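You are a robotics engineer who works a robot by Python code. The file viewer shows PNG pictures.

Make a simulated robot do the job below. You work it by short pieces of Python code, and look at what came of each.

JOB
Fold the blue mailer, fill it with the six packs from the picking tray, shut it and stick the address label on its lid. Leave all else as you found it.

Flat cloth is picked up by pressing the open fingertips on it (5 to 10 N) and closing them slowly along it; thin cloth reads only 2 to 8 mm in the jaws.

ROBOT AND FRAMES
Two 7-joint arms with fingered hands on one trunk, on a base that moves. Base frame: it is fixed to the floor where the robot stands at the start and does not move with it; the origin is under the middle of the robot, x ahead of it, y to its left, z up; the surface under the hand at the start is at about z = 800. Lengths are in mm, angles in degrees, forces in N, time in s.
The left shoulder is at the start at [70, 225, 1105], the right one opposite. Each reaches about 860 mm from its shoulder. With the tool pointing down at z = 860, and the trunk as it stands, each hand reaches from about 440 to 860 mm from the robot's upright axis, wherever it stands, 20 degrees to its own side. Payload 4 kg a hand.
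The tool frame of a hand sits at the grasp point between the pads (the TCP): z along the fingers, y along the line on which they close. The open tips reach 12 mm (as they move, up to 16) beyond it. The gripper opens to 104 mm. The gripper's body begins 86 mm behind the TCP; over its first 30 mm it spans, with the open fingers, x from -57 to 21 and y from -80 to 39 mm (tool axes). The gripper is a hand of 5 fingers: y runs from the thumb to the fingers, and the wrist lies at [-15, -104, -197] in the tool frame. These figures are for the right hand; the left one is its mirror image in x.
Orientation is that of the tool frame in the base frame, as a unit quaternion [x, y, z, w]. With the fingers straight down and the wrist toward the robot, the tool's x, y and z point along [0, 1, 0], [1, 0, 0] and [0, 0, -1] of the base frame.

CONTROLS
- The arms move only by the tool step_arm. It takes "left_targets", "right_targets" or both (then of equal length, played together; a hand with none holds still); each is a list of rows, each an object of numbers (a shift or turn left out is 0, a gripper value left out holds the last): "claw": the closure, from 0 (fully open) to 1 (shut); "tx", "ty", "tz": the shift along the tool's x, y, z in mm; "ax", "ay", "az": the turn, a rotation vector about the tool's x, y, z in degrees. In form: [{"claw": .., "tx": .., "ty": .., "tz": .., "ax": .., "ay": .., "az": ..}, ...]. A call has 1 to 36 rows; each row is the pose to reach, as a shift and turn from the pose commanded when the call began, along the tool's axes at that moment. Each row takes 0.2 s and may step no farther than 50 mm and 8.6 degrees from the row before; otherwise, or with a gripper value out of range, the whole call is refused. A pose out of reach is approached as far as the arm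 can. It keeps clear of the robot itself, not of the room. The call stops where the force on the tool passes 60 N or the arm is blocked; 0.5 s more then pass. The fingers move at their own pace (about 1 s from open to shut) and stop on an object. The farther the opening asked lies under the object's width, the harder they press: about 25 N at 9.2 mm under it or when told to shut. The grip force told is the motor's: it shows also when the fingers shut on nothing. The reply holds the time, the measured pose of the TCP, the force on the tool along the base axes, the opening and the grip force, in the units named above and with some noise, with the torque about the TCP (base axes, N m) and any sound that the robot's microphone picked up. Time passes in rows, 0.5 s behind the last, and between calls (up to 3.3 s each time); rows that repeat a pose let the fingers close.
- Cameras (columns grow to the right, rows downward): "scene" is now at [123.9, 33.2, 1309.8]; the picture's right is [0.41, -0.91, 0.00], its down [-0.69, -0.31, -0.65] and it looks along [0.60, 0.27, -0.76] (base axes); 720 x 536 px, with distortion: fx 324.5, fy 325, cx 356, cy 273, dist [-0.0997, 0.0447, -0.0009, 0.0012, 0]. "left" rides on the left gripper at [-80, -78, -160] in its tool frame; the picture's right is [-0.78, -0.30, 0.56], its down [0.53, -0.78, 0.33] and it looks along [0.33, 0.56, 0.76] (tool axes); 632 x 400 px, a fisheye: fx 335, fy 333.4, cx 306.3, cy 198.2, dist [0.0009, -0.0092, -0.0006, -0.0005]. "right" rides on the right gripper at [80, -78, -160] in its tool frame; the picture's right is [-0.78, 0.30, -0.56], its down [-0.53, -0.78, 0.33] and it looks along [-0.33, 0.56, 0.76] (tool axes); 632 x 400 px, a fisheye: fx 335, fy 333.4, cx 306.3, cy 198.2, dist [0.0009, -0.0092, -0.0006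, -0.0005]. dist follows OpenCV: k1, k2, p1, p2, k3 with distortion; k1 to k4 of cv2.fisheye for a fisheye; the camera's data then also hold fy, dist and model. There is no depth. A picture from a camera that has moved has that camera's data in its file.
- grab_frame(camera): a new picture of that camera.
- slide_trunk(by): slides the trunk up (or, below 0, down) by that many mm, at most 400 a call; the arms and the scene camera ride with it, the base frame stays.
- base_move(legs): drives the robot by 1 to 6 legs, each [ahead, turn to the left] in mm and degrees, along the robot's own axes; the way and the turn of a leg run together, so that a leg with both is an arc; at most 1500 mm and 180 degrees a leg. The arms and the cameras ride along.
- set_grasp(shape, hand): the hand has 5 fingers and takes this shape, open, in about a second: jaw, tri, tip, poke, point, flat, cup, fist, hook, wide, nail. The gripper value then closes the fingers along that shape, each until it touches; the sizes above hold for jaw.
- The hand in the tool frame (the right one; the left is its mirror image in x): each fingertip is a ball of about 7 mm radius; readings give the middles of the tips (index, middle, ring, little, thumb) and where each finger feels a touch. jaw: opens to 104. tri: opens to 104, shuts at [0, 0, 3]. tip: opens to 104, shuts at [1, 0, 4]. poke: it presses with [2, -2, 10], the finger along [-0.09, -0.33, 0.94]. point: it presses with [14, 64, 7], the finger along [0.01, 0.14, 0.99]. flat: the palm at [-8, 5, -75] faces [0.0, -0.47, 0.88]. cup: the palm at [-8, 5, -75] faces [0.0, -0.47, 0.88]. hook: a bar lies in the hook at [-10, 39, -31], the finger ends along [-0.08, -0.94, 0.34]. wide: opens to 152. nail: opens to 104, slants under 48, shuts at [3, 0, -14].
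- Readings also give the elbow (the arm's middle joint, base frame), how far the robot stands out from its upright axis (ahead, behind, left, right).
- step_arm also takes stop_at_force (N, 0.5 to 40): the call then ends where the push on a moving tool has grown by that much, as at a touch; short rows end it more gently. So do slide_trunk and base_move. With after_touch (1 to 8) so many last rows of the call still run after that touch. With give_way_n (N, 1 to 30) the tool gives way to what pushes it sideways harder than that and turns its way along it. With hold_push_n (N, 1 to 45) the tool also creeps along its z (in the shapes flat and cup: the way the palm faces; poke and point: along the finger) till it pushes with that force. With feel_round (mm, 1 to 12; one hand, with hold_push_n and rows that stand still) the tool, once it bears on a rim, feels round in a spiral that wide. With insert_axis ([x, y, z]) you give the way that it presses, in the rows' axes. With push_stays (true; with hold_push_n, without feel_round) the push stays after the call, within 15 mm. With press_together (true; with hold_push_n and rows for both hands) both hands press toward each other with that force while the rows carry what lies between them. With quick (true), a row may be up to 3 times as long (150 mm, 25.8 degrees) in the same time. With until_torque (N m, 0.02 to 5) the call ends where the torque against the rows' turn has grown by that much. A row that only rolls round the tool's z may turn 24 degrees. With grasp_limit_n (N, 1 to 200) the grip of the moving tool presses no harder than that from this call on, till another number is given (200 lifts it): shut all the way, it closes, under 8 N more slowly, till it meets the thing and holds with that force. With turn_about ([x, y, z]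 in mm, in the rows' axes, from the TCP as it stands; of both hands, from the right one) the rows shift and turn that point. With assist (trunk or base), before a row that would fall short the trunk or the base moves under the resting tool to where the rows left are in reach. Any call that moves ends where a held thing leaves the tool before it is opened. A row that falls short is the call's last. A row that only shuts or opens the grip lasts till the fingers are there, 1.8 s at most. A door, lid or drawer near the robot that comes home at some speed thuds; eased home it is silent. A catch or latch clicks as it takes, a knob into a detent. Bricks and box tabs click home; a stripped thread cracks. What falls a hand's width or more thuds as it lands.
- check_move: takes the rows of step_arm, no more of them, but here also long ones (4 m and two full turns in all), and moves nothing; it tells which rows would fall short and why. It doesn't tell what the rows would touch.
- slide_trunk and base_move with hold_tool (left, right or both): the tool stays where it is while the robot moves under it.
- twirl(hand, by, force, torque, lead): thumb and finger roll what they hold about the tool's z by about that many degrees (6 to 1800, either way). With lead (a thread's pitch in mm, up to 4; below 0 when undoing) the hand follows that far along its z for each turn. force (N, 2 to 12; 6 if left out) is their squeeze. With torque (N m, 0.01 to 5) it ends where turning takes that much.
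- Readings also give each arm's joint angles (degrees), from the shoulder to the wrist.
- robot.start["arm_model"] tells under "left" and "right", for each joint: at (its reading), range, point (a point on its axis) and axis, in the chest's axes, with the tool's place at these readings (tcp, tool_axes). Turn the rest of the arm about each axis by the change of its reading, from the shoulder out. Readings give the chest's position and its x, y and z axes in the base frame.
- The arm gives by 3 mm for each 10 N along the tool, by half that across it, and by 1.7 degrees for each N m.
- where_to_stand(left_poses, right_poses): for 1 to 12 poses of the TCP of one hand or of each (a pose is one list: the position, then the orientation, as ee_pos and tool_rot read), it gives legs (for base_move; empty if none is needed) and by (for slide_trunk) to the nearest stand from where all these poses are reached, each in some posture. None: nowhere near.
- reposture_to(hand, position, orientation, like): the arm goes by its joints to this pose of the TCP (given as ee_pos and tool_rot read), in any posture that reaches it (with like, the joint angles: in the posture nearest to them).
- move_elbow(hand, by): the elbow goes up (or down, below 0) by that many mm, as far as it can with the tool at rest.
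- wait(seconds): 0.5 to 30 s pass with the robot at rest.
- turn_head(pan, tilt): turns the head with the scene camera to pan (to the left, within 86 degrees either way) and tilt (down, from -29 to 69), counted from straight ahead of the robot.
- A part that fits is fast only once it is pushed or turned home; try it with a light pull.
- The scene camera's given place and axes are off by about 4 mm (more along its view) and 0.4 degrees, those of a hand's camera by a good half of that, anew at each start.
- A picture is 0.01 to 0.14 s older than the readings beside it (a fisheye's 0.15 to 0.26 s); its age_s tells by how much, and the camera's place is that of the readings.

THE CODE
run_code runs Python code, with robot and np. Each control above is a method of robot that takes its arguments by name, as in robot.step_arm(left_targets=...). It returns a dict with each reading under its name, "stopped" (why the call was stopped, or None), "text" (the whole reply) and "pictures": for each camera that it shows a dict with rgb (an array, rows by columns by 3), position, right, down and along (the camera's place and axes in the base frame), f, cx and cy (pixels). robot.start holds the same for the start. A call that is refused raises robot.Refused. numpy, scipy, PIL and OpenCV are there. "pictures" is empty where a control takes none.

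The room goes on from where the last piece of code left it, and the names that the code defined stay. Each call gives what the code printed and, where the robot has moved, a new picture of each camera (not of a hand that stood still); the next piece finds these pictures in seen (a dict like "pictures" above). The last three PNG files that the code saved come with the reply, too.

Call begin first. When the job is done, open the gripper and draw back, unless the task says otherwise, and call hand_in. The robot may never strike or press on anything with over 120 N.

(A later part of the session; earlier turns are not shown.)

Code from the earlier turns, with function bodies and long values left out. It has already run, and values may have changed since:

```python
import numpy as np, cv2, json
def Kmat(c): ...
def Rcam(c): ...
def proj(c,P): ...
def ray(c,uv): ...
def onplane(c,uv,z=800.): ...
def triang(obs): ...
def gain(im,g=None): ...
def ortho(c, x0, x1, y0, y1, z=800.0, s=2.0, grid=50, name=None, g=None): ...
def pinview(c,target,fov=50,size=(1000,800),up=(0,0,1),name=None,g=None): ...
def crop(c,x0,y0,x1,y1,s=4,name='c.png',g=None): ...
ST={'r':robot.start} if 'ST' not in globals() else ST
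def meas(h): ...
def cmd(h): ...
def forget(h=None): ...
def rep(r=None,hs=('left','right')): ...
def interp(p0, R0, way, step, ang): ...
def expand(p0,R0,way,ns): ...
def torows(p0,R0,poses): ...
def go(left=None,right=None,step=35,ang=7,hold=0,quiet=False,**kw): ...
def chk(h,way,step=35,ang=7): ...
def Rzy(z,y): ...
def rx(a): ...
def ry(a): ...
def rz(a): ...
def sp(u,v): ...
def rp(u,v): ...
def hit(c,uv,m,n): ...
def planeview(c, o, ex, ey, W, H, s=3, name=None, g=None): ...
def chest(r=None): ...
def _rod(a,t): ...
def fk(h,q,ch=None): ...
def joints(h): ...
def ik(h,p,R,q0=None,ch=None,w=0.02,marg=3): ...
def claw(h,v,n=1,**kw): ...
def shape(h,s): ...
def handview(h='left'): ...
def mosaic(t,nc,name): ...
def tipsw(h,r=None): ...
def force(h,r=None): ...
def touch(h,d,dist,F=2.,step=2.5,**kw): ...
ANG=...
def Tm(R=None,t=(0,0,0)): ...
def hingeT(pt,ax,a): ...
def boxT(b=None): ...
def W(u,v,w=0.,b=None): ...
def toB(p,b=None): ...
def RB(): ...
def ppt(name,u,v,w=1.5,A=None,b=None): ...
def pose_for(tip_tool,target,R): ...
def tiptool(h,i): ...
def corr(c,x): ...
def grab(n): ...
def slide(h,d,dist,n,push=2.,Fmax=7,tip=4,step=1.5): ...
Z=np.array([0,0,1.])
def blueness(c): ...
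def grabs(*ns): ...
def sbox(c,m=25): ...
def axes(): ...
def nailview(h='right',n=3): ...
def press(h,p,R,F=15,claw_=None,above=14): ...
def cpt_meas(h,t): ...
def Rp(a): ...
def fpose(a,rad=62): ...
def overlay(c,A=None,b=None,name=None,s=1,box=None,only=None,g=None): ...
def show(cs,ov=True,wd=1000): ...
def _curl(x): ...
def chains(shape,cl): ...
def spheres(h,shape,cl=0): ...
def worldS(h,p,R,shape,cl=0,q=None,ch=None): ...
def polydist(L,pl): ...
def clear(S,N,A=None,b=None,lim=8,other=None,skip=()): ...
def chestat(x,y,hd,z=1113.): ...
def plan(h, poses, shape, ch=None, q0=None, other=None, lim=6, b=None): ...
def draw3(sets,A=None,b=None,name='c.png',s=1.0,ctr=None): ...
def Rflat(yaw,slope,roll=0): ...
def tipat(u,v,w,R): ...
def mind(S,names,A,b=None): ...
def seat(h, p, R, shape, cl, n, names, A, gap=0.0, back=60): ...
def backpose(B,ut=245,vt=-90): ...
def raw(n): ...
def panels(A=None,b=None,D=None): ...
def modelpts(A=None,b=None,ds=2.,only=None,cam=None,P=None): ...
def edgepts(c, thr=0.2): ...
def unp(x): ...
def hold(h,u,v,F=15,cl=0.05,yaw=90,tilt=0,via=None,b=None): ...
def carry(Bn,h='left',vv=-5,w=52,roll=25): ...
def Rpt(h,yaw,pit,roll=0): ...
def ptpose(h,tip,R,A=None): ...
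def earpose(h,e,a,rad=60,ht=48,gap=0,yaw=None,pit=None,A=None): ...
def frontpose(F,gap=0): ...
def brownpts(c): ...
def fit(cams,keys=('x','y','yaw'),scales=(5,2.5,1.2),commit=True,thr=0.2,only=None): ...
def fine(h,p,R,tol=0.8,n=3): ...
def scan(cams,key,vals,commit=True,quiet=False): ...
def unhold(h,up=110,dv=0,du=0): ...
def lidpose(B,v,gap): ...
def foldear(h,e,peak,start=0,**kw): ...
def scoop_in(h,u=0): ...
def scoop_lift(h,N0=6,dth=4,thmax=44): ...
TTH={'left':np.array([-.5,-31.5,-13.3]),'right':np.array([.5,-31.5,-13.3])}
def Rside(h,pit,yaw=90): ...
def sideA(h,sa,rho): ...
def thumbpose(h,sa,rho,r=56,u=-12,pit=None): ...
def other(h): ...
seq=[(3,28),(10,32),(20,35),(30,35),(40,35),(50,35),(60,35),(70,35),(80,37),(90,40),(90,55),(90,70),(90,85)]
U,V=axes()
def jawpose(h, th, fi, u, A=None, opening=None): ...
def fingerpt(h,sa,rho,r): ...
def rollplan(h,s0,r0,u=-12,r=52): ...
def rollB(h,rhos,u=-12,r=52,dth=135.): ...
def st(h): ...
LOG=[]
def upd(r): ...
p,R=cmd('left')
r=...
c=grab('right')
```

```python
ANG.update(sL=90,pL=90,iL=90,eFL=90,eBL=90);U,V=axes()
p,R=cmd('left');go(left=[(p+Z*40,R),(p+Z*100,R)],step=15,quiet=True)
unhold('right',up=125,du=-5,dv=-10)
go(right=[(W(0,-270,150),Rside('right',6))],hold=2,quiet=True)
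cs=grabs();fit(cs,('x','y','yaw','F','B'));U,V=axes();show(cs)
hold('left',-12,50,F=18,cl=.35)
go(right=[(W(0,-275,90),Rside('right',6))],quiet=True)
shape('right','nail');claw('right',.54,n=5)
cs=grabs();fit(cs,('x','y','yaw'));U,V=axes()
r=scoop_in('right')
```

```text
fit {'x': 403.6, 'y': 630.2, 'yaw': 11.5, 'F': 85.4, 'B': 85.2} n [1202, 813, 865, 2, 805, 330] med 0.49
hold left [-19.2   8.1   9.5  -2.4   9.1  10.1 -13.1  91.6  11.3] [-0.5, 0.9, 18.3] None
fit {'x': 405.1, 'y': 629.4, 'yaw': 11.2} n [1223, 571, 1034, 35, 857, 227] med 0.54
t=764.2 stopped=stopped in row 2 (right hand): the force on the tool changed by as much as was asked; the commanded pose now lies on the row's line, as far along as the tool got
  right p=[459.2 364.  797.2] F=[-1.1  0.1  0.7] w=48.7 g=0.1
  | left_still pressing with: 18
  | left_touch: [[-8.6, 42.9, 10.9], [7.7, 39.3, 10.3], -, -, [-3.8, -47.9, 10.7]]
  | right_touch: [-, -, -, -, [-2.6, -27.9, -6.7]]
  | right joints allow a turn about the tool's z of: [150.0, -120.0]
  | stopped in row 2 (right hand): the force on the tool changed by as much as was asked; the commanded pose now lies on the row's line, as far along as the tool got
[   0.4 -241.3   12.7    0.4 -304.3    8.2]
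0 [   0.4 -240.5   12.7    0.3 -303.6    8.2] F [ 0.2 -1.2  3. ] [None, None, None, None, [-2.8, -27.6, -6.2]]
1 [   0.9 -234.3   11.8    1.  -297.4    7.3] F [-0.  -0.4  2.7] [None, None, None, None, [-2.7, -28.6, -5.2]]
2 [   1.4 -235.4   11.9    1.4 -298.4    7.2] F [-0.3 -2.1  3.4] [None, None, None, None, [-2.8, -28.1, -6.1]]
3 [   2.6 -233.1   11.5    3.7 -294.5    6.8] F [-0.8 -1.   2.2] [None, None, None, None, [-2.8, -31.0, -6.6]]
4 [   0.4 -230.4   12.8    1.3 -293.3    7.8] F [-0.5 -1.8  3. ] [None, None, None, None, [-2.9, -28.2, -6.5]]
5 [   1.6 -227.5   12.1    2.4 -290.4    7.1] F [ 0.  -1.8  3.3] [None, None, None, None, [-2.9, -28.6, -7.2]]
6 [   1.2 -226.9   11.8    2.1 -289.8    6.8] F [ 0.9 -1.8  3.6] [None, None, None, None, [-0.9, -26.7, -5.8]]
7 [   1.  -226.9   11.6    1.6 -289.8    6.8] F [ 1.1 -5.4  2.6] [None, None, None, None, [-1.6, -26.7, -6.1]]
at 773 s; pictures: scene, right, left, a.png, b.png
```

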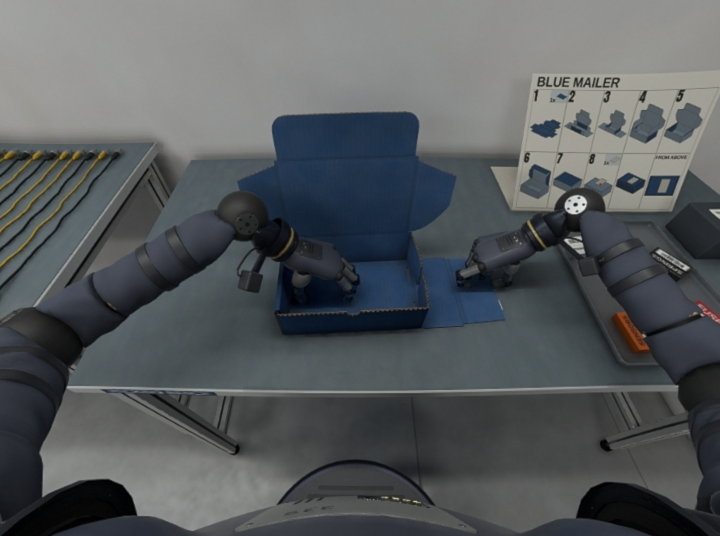

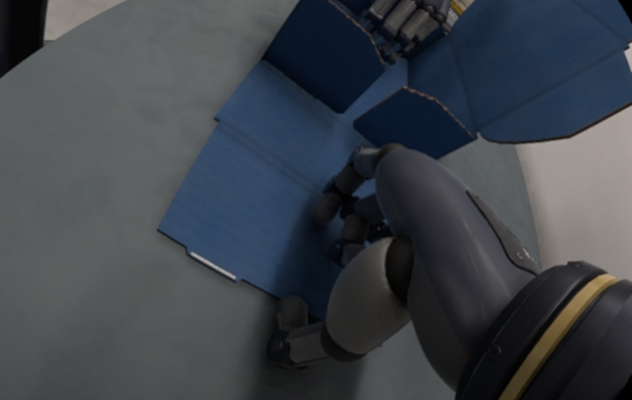

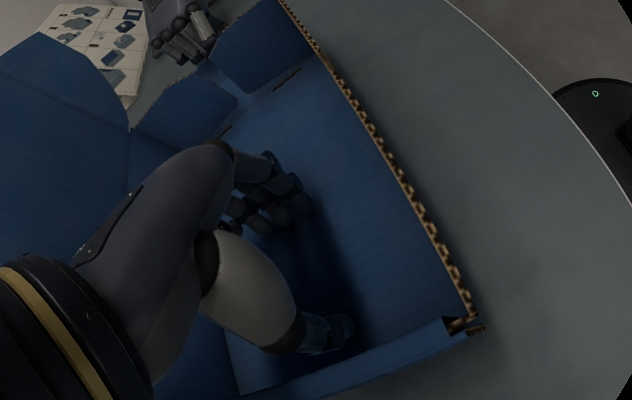

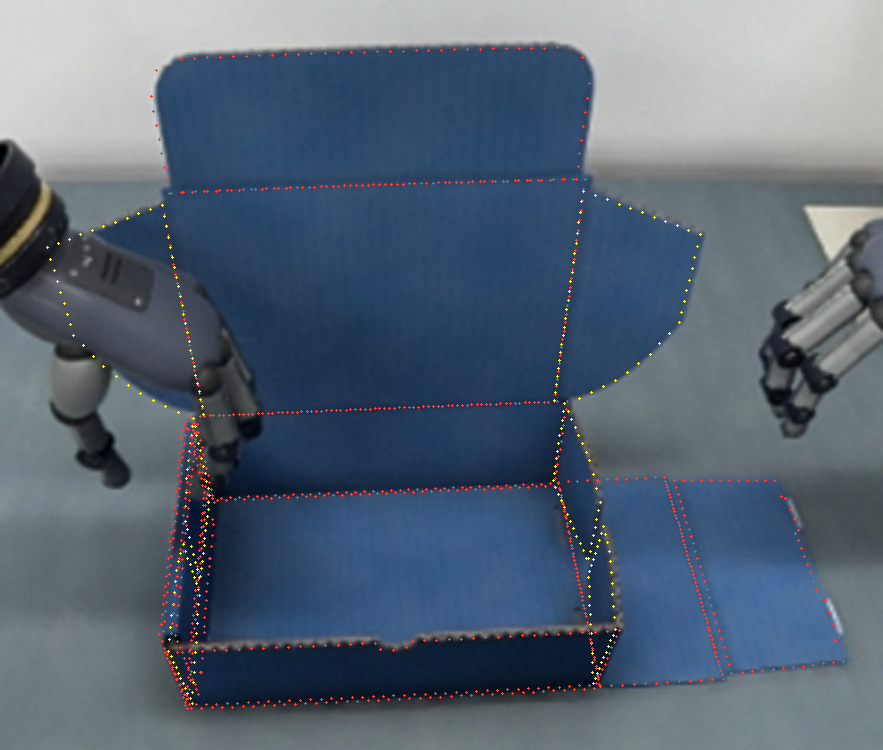

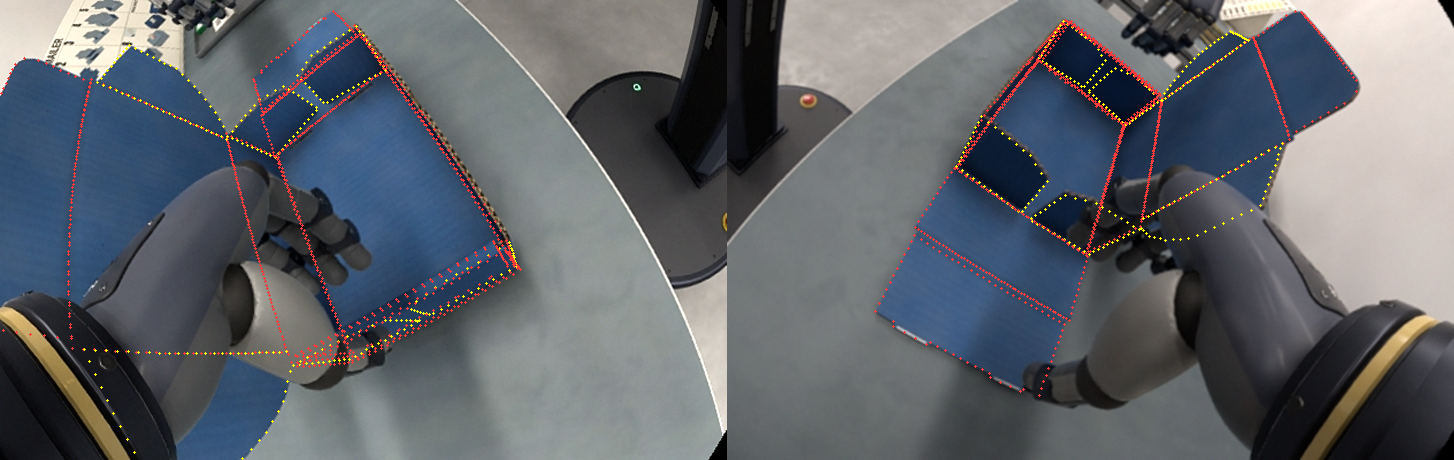

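```python
th=scoop_lift('right')
p,R=cmd('right');go(right=[(p-V*15-Z*8,R),(p-V*45-Z*18,R),(p-V*70-Z*10,R)],step=5,hold=3,quiet=True)
ANG.update(sR=0,pR=11,iR=11)
cs=grabs();scan(cs,'iR',np.arange(-12,30,1.5));fit(cs,('x','y','yaw','sR','iR'),scales=(3,1.5));show(cs)
```

```text
0 L 157.1 th -0.5 N 5.5 T -2.67 [[-1.6, -26.7, -6.1]]
1 L 157.8 th 0.3 N 6.3 T -0.16 [[-3.1, -26.7, -5.5]]
2 L 157.7 th 4.6 N 6.2 T 0.33 [[-2.7, -26.8, -6.0]]
3 L 157.0 th 8.2 N 4.6 T 0.21 [[-1.3, -26.6, -6.3]]
4 L 155.2 th 12.3 N 5.5 T 0.17 [[-1.0, -26.9, -5.7]]
5 L 156.0 th 16.4 N 5.1 T 0.42 [[-3.1, -27.3, -5.8]]
6 L 152.3 th 20.6 N 4.2 T 0.35 [[-2.6, -27.1, -6.4]]
7 L 151.3 th 25.0 N 4.5 T 0.31 [[-3.4, -27.4, -6.1]]
8 L 147.3 th 28.9 N 3.3 T 0.34 [[-3.1, -28.2, -6.1]]
9 L 141.3 th 33.3 N 2.4 T 0.67 [[0.7, -27.3, -7.6]]
10 L 136.6 th 37.4 N 2.2 T 0.51 [[-0.6, -27.4, -6.7]]
scan iR 13.5 gain 291
fit {'x': 405.4, 'y': 629.4, 'yaw': 11.3, 'sR': 0.1, 'iR': 12.9} n [1225, 656, 902, 37, 883, 398] med 0.54
at 795 s; pictures: scene, right, a.png, b.png
```

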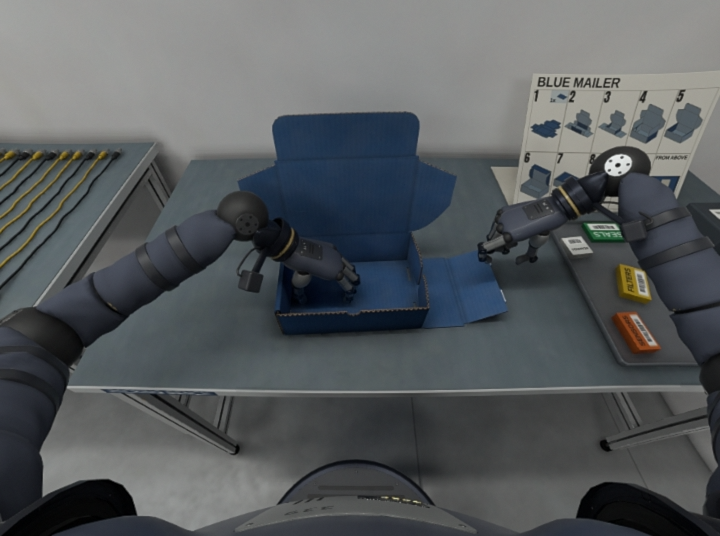

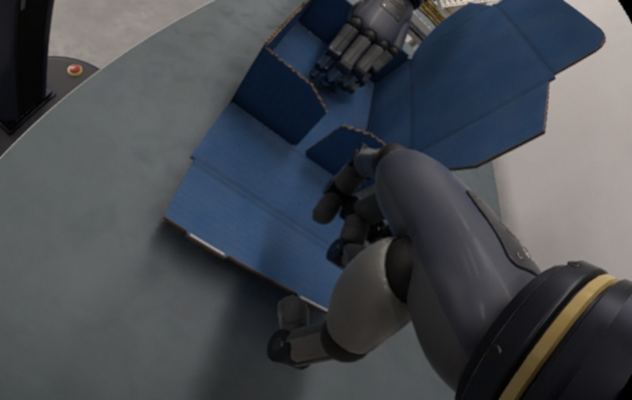

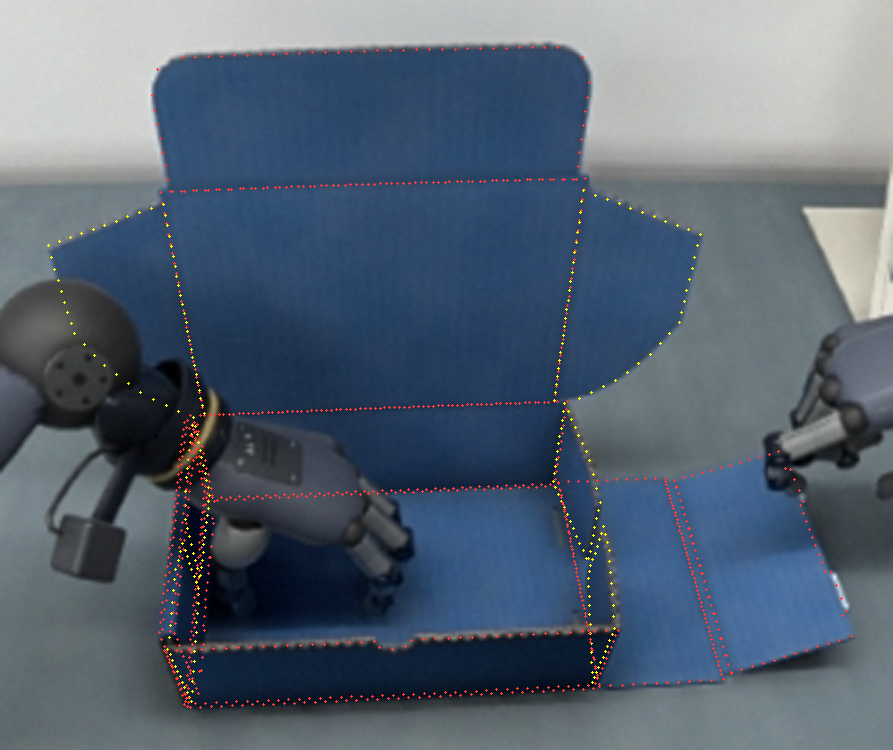

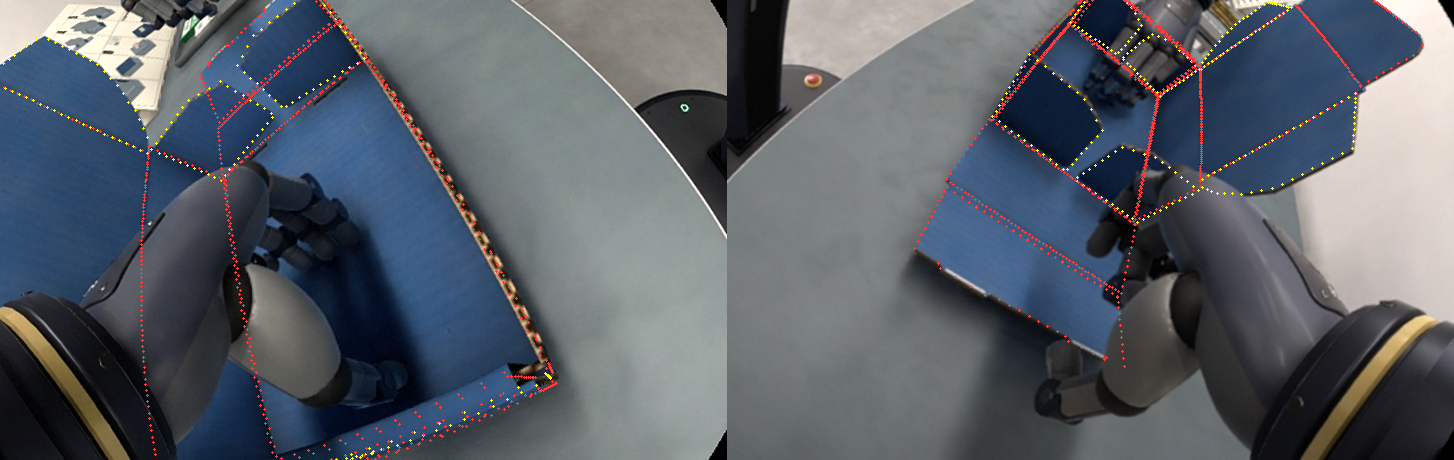

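```python
U,V=axes();h='right'
A0=sideA(h,0,24);R=Rside(h,25)
pre=[(pose_for(TTH[h],W(-12,-305,45),R),R,.54,A0),(pose_for(TTH[h],W(-12,-298,14),R),R,.54,A0),(pose_for(TTH[h],W(-12,-272,13),R),R,.54,A0)]
P=[thumbpose(h,*a) for a in seq[:12]]
plan(h,pre+P[::3]+P[-1:],'nail',other=other(h),lim=4)
r=go(right=[p[:2] for p in pre],step=8,hold=1,quiet=True);st(h)
r=go(right=[p[:2] for p in P[:6]],step=6,hold=2,quiet=True);st(h)
r=go(right=[p[:2] for p in P[6:12]],step=6,hold=2,quiet=True);st(h)
ANG.update(P[-1][3]);overlay(grab('scene'),name='c.png',s=3,box=(220,90,520,350),only=['none'])
back=[thumbpose(h,*a) for a in ((90,50),(80,37),(65,35),(50,30))]
r=go(right=[p[:2] for p in back]+[(back[-1][0]+Z*28-V*10,back[-1][1]),(back[-1][0]-V*85+Z*35,back[-1][1])],step=8,hold=3,quiet=True)
ANG.update(sR=52,pR=16,iR=16)
cs=grabs();scan(cs,'sR',np.arange(42,70,1.5));fit(cs,('x','y','yaw','F','B','sR','iR'),scales=(4,2,1.2));show(cs)
```

```text
[447, 362, 847] [31, 47, -19, 83, 113, -92, -77]  
[446, 368, 816] [29, 46, -20, 81, 111, -91, -81]  iR:mid2=4 iR:mid3=4
[441, 394, 815] [29, 44, -21, 84, 110, -88, -78]  
[439, 403, 829] [30, 44, -22, 87, 109, -87, -74]  iR:thb3=0
[432, 435, 888] [39, 44, -25, 97, 104, -88, -58]  iR:thb3=0
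[421, 492, 924] [48, 38, -32, 102, 96, -90, -44]  iR:thb3=0
[406, 566, 926] [52, 29, -38, 103, 89, -88, -35]  iR:thb3=0
[402, 588, 905] [49, 27, -40, 103, 86, -84, -36]  iR:thb3=0 OTHER:idx3-palm=21
[ -13.  -214.3   38.4   -3.4 -260.2   54.9  -12.  -271.7   12.8] F [ 0.3 -0.1 -1. ] touch [] w 48.2 g 0.0 None []
[ -13.7 -131.3  134.3   -4.  -172.1  161.   -13.3 -193.7  122.8] F [ 0.2 -0.9 -0.3] touch [4] w 48.1 g 0.2 None []
[-14.3 -12.2 124.2  -4.6 -52.1 152.3 -14.  -75.1 114.9] F [ 0.7 -1.2  1.8] touch [4] w 48.2 g 0.0 None []
scan sR 54.0 gain 447
fit {'x': 405.0, 'y': 629.6, 'yaw': 11.2, 'F': 85.4, 'B': 85.4, 'sR': 54.5, 'iR': 15.0} n [1210, 720, 537, 33, 859, 615] med 0.47
at 816 s; pictures: scene, right, c.png, a.png, b.png
```

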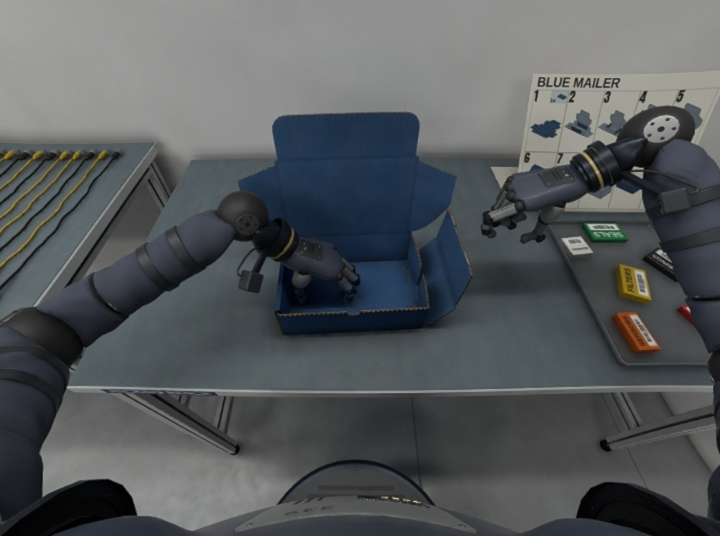

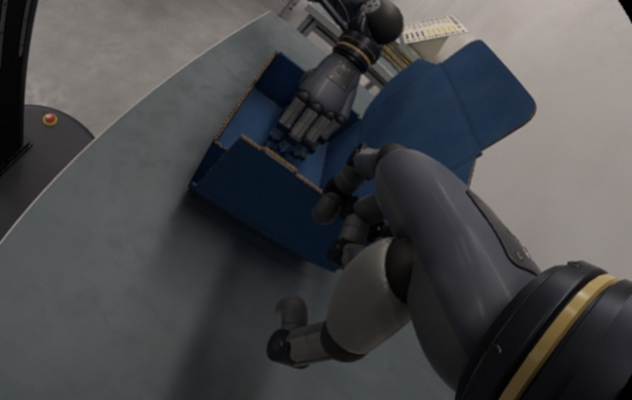

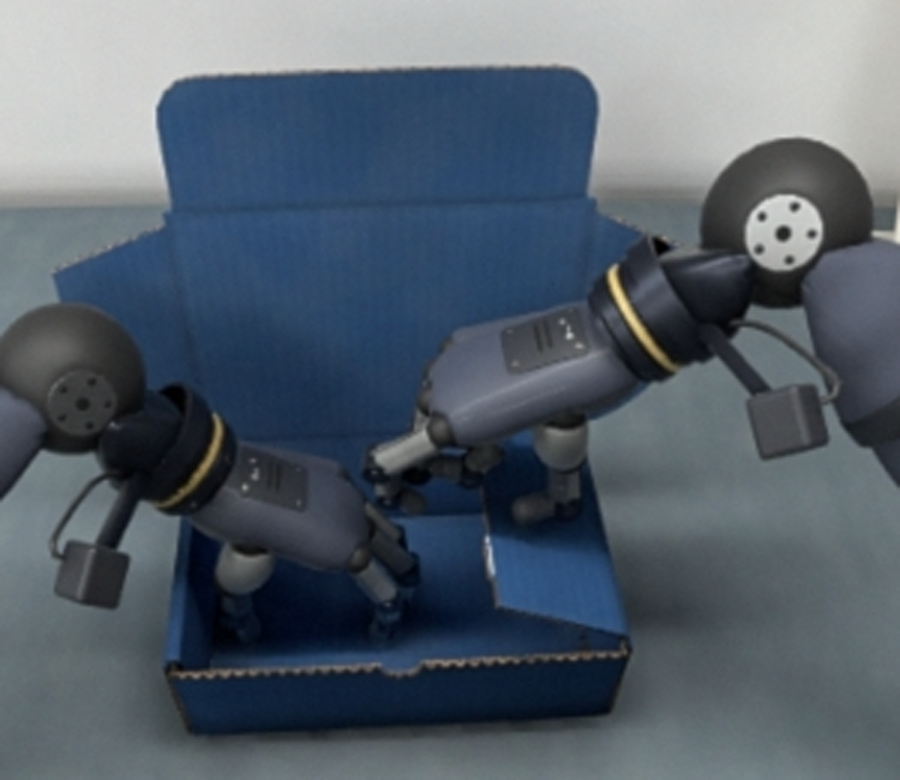

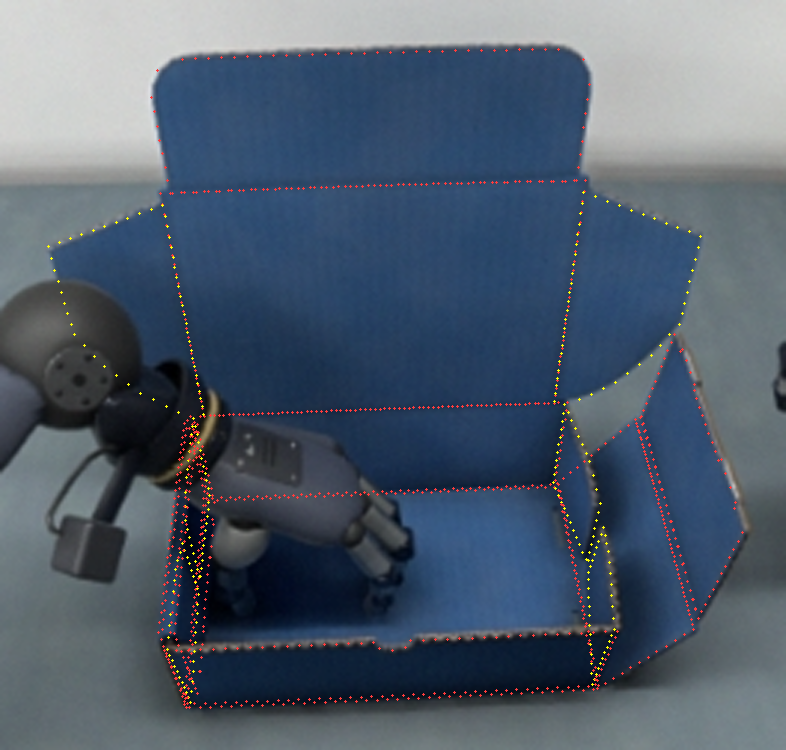

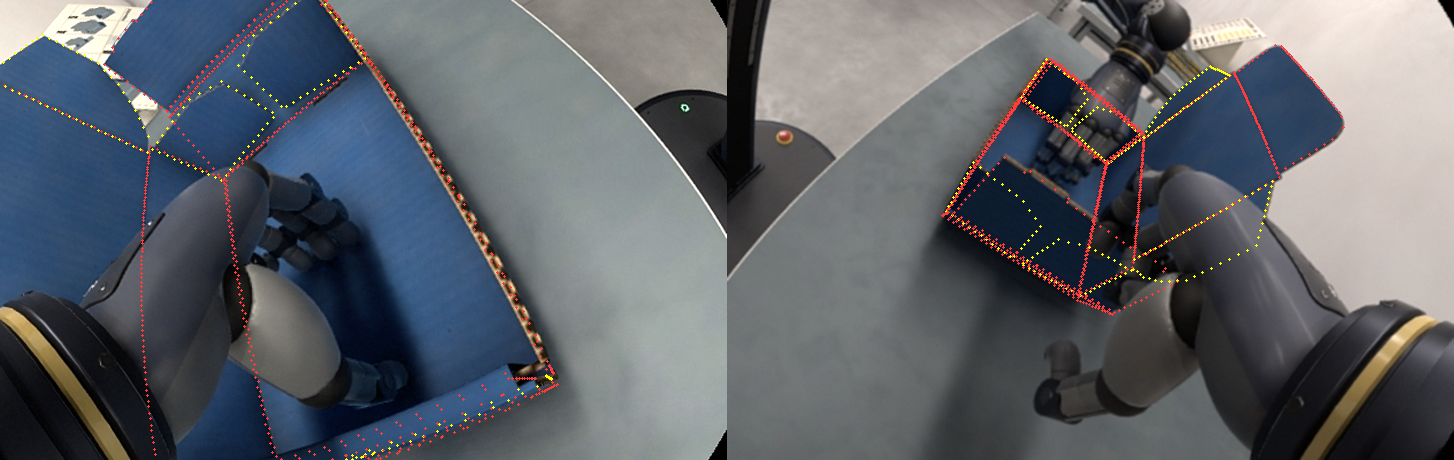

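```python
import os, glob
os.chdir('/workdir/runs/start0') if os.path.exists('/workdir/runs/start0') else None
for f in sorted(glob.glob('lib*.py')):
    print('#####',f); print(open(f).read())
```

```text
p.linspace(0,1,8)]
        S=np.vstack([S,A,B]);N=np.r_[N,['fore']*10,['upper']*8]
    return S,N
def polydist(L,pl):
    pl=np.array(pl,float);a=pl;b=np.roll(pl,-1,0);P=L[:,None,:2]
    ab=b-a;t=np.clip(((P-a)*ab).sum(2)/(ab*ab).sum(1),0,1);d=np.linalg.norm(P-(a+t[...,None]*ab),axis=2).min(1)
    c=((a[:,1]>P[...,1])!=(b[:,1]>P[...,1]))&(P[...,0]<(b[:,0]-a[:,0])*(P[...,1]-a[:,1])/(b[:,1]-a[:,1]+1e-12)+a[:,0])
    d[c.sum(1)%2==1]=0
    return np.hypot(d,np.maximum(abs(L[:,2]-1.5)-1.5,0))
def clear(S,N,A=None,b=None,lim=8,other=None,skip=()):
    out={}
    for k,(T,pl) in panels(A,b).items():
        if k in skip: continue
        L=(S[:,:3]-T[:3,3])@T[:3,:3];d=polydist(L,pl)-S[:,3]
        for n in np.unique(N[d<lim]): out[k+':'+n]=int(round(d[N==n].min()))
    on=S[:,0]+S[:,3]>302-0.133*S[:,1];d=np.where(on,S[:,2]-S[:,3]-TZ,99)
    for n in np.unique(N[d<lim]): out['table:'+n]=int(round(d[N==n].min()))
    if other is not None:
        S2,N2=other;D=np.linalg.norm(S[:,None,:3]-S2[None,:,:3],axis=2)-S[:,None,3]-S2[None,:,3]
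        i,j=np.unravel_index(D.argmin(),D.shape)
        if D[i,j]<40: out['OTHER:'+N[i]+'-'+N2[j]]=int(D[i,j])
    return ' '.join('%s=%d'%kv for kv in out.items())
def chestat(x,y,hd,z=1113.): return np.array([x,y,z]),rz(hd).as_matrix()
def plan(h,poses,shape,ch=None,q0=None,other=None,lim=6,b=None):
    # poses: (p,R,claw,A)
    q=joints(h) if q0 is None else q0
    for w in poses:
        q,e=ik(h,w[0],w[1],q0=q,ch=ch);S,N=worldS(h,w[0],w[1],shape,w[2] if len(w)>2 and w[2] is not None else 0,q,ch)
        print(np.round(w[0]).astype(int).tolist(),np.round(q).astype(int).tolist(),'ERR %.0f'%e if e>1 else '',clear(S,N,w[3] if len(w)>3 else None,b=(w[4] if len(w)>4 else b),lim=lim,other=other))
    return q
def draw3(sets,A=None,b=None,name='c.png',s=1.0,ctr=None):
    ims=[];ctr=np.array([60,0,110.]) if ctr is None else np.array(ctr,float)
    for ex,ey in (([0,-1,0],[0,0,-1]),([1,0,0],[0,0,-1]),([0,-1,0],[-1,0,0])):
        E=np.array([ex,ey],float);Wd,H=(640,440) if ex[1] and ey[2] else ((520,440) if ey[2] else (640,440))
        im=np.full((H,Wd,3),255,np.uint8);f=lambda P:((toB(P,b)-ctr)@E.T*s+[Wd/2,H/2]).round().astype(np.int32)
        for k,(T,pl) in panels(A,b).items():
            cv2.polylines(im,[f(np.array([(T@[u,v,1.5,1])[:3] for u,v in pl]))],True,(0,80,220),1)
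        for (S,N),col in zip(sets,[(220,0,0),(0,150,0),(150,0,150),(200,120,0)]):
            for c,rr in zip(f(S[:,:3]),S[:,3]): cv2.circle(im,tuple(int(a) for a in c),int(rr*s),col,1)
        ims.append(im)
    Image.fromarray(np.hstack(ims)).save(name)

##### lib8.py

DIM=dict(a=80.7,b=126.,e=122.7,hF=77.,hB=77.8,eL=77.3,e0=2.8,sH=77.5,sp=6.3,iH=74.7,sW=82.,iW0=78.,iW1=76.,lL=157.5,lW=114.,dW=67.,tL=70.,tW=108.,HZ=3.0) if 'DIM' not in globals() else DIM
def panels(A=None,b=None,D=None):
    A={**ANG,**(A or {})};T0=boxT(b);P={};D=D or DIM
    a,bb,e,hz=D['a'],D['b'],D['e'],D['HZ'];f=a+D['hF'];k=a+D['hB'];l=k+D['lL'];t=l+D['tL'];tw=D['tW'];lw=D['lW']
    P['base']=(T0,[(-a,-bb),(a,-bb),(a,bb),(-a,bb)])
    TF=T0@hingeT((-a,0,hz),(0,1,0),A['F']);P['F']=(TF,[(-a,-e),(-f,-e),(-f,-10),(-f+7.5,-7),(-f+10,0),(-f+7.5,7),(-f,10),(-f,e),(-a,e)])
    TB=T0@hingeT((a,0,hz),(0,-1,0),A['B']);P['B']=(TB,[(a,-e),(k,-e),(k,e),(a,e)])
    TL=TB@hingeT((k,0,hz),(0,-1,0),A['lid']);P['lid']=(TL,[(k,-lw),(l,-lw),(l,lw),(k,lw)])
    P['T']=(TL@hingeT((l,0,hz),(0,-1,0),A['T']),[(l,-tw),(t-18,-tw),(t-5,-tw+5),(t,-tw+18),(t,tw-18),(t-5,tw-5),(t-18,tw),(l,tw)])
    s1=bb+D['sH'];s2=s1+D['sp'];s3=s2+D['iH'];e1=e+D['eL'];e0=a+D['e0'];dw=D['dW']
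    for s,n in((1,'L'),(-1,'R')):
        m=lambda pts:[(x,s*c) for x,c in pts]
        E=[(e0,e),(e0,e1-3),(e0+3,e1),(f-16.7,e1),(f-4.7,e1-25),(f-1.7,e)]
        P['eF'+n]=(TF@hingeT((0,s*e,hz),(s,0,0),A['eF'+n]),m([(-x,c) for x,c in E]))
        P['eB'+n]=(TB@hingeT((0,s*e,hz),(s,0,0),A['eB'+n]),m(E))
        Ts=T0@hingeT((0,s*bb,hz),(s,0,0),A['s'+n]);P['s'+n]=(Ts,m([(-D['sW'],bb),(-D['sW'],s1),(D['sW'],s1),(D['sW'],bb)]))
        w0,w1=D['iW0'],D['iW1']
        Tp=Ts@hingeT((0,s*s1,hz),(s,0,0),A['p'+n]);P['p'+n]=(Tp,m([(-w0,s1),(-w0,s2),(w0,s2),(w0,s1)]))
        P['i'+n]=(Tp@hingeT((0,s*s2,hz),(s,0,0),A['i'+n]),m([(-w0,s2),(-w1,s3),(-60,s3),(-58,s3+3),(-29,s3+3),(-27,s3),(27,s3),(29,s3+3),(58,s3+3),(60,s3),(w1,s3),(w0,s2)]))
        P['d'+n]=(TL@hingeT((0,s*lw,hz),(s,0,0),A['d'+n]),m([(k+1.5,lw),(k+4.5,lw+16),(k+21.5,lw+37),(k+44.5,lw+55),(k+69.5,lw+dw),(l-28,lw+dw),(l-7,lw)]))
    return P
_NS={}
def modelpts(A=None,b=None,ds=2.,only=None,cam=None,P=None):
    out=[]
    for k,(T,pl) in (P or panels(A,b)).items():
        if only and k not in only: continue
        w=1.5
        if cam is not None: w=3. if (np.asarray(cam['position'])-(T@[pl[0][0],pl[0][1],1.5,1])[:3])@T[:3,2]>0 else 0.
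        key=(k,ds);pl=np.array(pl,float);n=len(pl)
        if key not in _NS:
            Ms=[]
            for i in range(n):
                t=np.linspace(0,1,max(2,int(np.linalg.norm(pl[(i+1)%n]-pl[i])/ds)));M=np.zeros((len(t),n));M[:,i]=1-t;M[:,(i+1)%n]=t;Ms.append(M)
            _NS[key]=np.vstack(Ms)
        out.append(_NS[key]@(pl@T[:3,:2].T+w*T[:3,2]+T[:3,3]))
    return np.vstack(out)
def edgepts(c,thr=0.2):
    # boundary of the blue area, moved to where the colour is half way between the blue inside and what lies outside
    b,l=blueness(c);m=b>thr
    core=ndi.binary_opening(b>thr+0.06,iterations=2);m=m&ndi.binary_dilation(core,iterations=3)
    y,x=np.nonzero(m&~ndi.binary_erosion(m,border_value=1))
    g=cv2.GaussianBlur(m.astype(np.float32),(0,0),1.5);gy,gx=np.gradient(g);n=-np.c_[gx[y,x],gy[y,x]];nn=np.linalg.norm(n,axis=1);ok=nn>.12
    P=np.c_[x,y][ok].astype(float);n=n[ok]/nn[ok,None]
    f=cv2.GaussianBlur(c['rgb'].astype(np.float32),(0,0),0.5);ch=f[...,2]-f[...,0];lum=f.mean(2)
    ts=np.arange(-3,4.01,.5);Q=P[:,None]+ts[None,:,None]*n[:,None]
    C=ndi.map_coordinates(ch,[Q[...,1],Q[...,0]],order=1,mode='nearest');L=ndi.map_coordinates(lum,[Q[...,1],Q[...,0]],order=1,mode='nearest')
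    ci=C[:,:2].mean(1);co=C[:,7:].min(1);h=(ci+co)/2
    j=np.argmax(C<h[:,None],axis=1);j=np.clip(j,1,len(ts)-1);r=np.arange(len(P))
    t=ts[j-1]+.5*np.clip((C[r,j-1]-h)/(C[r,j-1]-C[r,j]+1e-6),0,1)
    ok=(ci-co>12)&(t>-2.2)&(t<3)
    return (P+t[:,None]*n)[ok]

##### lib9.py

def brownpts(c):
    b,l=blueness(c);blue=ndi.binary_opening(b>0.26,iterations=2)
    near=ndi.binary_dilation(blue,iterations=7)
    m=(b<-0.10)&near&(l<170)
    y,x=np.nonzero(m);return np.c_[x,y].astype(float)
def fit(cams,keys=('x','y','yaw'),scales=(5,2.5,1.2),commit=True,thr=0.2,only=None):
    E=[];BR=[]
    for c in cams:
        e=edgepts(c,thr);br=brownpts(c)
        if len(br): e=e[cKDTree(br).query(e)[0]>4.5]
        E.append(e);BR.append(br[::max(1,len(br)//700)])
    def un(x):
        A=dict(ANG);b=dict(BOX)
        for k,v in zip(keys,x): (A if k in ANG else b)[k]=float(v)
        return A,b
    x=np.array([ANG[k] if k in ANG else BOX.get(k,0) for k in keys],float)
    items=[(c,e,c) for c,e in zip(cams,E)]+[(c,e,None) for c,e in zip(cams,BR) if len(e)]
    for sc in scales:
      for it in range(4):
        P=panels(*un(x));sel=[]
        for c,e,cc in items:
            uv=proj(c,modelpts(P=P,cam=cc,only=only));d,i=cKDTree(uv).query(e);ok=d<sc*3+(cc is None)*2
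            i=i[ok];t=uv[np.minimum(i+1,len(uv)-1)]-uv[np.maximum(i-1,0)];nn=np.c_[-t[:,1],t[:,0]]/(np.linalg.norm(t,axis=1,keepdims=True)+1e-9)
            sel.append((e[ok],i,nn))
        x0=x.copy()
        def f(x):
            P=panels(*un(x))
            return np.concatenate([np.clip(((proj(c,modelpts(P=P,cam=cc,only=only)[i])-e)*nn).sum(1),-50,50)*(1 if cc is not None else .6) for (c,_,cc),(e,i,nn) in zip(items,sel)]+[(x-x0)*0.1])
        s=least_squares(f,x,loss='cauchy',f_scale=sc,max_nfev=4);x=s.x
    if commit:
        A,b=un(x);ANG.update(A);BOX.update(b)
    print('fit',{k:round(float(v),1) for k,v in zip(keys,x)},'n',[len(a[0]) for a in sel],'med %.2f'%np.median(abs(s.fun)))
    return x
at 816 s; pictures: none, as the robot has not moved
```

```python
import inspect
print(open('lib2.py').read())
h='right'
print(toB(tipsw(h)),toB(meas(h)[0]))
PA,PB=rollplan('right',54,31)
plan(h,PA,'jaw',other=other(h))
```

```text
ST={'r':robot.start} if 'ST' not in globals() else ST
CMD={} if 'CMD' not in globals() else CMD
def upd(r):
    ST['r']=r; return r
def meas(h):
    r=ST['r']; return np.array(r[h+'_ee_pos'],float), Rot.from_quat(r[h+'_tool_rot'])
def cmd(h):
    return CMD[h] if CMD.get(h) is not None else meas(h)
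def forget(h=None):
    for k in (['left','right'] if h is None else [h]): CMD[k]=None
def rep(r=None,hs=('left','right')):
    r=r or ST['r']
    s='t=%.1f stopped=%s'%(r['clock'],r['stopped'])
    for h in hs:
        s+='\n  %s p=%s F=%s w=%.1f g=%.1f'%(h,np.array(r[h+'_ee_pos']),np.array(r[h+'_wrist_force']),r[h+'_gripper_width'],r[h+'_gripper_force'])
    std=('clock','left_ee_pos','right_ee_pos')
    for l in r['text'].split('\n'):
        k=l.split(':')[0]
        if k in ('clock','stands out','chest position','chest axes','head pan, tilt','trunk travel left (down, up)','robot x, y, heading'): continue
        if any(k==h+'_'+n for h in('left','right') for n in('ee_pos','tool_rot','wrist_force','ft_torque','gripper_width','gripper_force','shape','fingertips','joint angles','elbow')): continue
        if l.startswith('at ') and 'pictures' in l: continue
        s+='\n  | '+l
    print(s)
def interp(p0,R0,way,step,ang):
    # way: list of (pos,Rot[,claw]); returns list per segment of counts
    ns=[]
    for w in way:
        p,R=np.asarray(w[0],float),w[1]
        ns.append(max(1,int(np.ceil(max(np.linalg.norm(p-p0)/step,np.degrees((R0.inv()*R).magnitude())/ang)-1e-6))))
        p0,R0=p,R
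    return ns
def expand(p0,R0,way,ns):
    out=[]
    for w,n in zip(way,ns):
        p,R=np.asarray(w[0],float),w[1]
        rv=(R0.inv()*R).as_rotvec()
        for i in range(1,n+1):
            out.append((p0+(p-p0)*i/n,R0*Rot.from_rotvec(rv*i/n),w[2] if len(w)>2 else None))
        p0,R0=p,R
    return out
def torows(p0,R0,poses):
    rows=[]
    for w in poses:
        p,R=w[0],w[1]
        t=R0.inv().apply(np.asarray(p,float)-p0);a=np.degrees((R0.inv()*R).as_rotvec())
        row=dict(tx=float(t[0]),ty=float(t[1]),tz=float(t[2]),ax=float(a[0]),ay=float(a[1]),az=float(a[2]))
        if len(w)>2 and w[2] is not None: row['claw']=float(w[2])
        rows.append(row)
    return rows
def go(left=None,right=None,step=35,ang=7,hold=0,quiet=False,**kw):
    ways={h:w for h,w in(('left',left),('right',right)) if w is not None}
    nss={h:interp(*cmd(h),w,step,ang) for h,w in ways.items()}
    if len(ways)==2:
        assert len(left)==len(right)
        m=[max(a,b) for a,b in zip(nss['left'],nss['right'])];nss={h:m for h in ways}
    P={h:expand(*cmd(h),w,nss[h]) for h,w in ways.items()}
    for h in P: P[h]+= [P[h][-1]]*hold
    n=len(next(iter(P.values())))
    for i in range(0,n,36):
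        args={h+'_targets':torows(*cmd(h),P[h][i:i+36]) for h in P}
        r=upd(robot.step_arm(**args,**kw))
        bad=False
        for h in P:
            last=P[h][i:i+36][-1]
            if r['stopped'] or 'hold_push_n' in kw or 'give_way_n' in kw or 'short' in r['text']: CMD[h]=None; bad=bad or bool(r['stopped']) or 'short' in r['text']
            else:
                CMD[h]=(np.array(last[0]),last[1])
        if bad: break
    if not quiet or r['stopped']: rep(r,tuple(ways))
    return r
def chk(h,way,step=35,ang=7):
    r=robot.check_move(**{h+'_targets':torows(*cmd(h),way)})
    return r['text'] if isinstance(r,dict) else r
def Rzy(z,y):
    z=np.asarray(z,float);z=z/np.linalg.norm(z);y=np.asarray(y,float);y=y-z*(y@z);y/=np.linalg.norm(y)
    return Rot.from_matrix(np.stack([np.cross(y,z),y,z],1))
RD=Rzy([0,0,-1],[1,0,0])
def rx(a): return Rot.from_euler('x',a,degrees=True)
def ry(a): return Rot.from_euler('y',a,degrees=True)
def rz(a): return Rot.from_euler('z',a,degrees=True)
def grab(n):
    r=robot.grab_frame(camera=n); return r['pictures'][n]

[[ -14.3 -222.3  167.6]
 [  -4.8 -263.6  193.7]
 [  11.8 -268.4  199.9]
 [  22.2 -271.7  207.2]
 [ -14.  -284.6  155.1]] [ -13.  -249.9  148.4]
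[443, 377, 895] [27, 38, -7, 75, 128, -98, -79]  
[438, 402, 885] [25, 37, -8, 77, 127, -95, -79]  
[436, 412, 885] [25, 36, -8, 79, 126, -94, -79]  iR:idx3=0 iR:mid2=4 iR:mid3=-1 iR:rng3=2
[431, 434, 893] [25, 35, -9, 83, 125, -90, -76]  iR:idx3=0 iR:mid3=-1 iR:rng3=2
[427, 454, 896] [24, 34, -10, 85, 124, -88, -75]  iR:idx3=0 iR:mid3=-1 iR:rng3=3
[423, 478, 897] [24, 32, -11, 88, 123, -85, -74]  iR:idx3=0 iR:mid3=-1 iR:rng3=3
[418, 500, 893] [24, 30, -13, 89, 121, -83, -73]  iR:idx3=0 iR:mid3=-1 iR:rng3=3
at 816 s; pictures: none, as the robot has not moved
```

```python
h='right';U,V=axes()
p,R=cmd(h);go(right=[(p-V*25+Z*20,R)],quiet=True)
shape(h,'jaw');forget(h)
go(right=[PA[0][:3]],step=15,hold=3,grasp_limit_n=25);st(h)
print(PA[0][0]-meas(h)[0])
show(grabs())
```

```text
t=819.3 stopped=None
  right p=[444.9 376.2 894.2] F=[0.5 0.4 0.3] w=84.6 g=0.0
  | left_mean force: [-0.48, 0.63, 16.83]
  | left_still pressing with: 18
  | left_touch: [[-9.1, 42.7, 10.2], [8.7, 38.5, 11.4], -, -, [-4.4, -48.2, 11.5]]
  | right_mean force: [0.26, 0.23, -0.11]
  | right joints allow a turn about the tool's z of: [250.0, -90.0]
[ -15.8 -222.8  130.6    1.5 -222.6  129.5   -9.9 -285.3   52.8] F [ 0.3  0.2 -0.1] touch [] w 84.6 g 0.0 None []
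[-2.3  1.1  0.6]
at 819 s; pictures: scene, right, a.png, b.png
```

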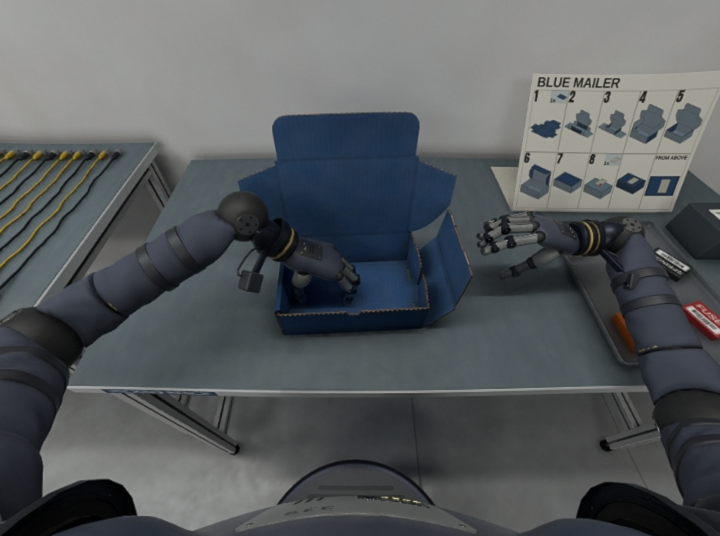

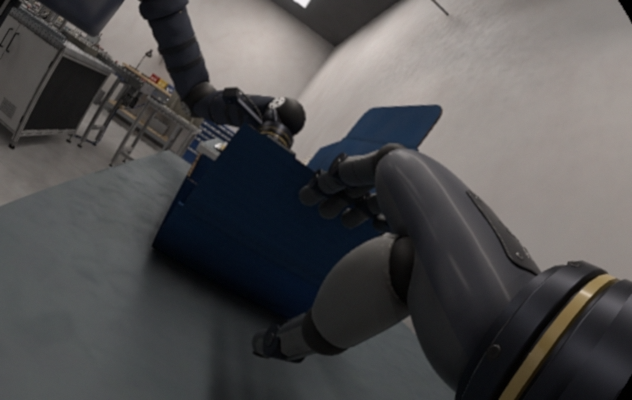

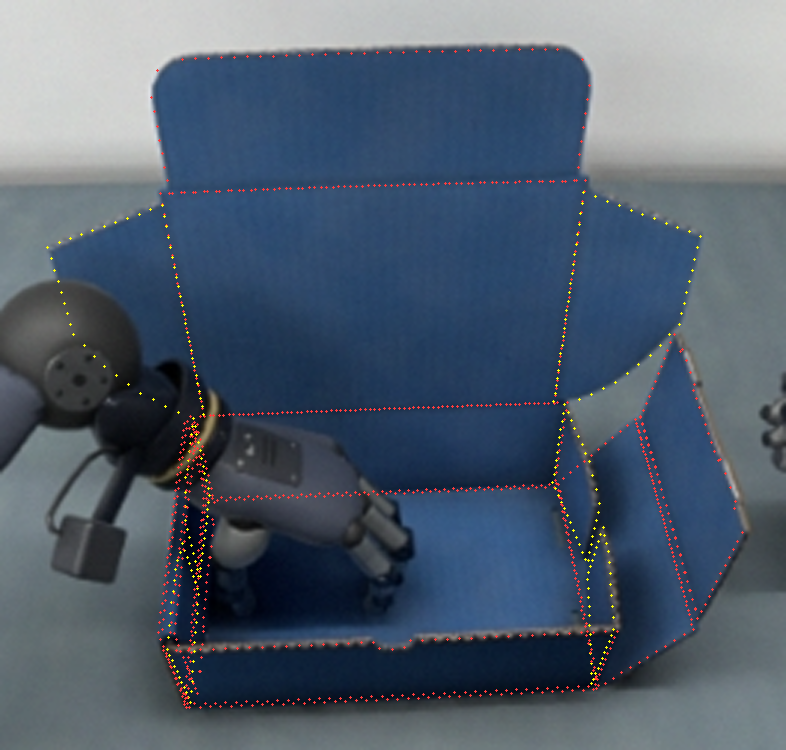

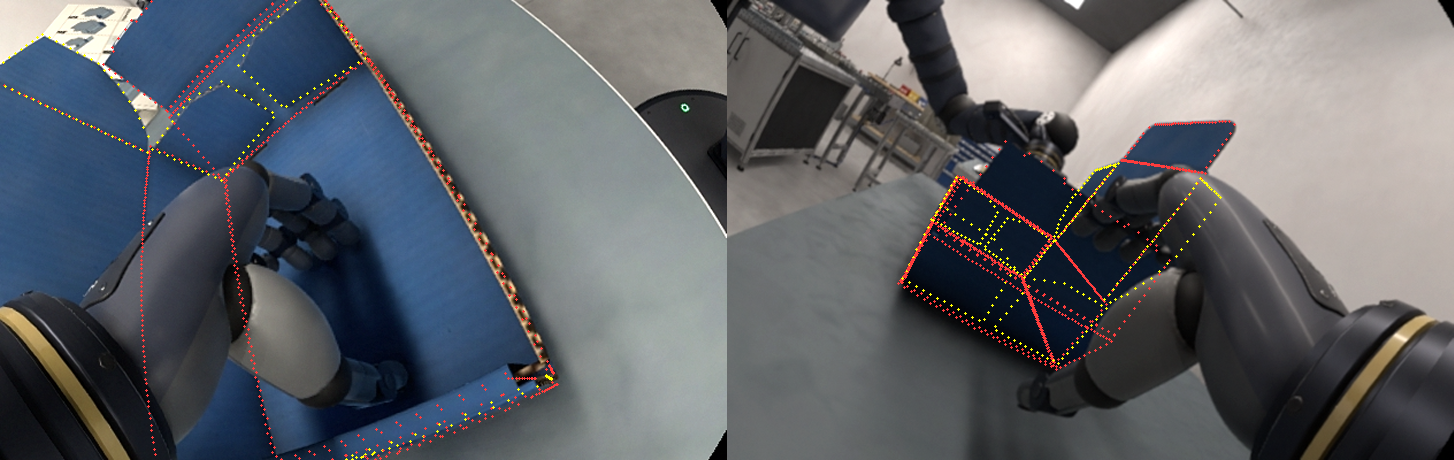

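```python
go(right=[p[:2] for p in PA[1:]],step=6,hold=2);st(h)
P=rollB(h,np.arange(60,112,2.5));plan(h,P[::4],'jaw',other=other(h))
go(right=[p[:3] for p in P],step=5,ang=3,hold=3);st(h)
ANG.update(sR=90,pR=55,iR=55,eFR=90,eBR=90)
show(grabs())
```

```text
t=824.8 stopped=None
  right p=[419.5 499.1 890.7] F=[-0.5  0.   0.5] w=84.5 g=0.1
  | left_mean force: [-0.09, 0.72, 17.37]
  | left_still pressing with: 18
  | left_touch: [[-8.7, 42.6, 11.6], [9.3, 39.5, 10.9], -, -, [-4.3, -47.7, 10.7]]
  | right_mean force: [0.2, -1.18, 0.03]
  | right_touch: [-, [-8.1, 50.1, 11.7], -, -, -]
  | right joints allow a turn about the tool's z of: [70.0, -110.0]
[ -17.   -97.3  127.1    0.3  -97.1  126.   -11.1 -159.8   49.3] F [ 0.2 -1.2  0. ] touch [1] w 84.5 g 0.1 None []
[415, 518, 882] [23, 30, -17, 88, 125, -79, -78]  eFR:thb3=-6 sR:thb3=0 iR:idx3=-1 iR:mid3=-1 iR:rng3=3
[414, 522, 880] [25, 32, -20, 91, 121, -77, -74]  eFR:thb3=-6 sR:thb3=0 iR:idx3=1 iR:mid3=1 iR:rng3=5
[414, 525, 876] [27, 34, -22, 93, 116, -76, -70]  eFR:thb3=-6 sR:thb3=0 iR:idx3=1 iR:mid3=1 iR:rng3=4
[413, 526, 872] [30, 35, -25, 95, 111, -76, -66]  eFR:thb3=-6 sR:thb3=0 iR:idx3=1 iR:mid3=1 iR:rng3=5
[413, 527, 867] [33, 36, -28, 97, 107, -76, -62]  eFR:thb3=-6 sR:thb3=-1 iR:idx3=1 iR:mid3=1 iR:rng3=5
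[413, 526, 861] [35, 37, -31, 99, 102, -77, -58]  eFR:thb3=-6 sR:thb3=-1 iR:idx3=-1 iR:mid3=-1 iR:rng3=3
t=830.8 stopped=None
  right p=[413.4 527.  861.6] F=[ 0.1 -0.6  2.2] w=57.9 g=1.0
  | left_mean force: [-0.2, 0.1, 17.18]
  | left_still pressing with: 18
  | left_touch: [[-9.2, 43.1, 11.0], [9.2, 39.2, 10.9], -, -, [-4.1, -47.5, 10.8]]
  | right_mean force: [0.85, 0.09, 2.69]
  | right_touch: [[5.8, 33.4, 8.6], [-12.8, 34.8, 9.5], [-27.3, 29.5, 4.7], -, -]
  | right joints allow a turn about the tool's z of: [190.0, -140.0]
[ -17.6  -67.3   72.1   -0.4  -66.3   73.9  -11.7 -133.3   43.1] F [0.8 0.1 2.7] touch [0, 1, 2] w 57.9 g 1.0 None []
at 831 s; pictures: scene, right, a.png, b.png
```

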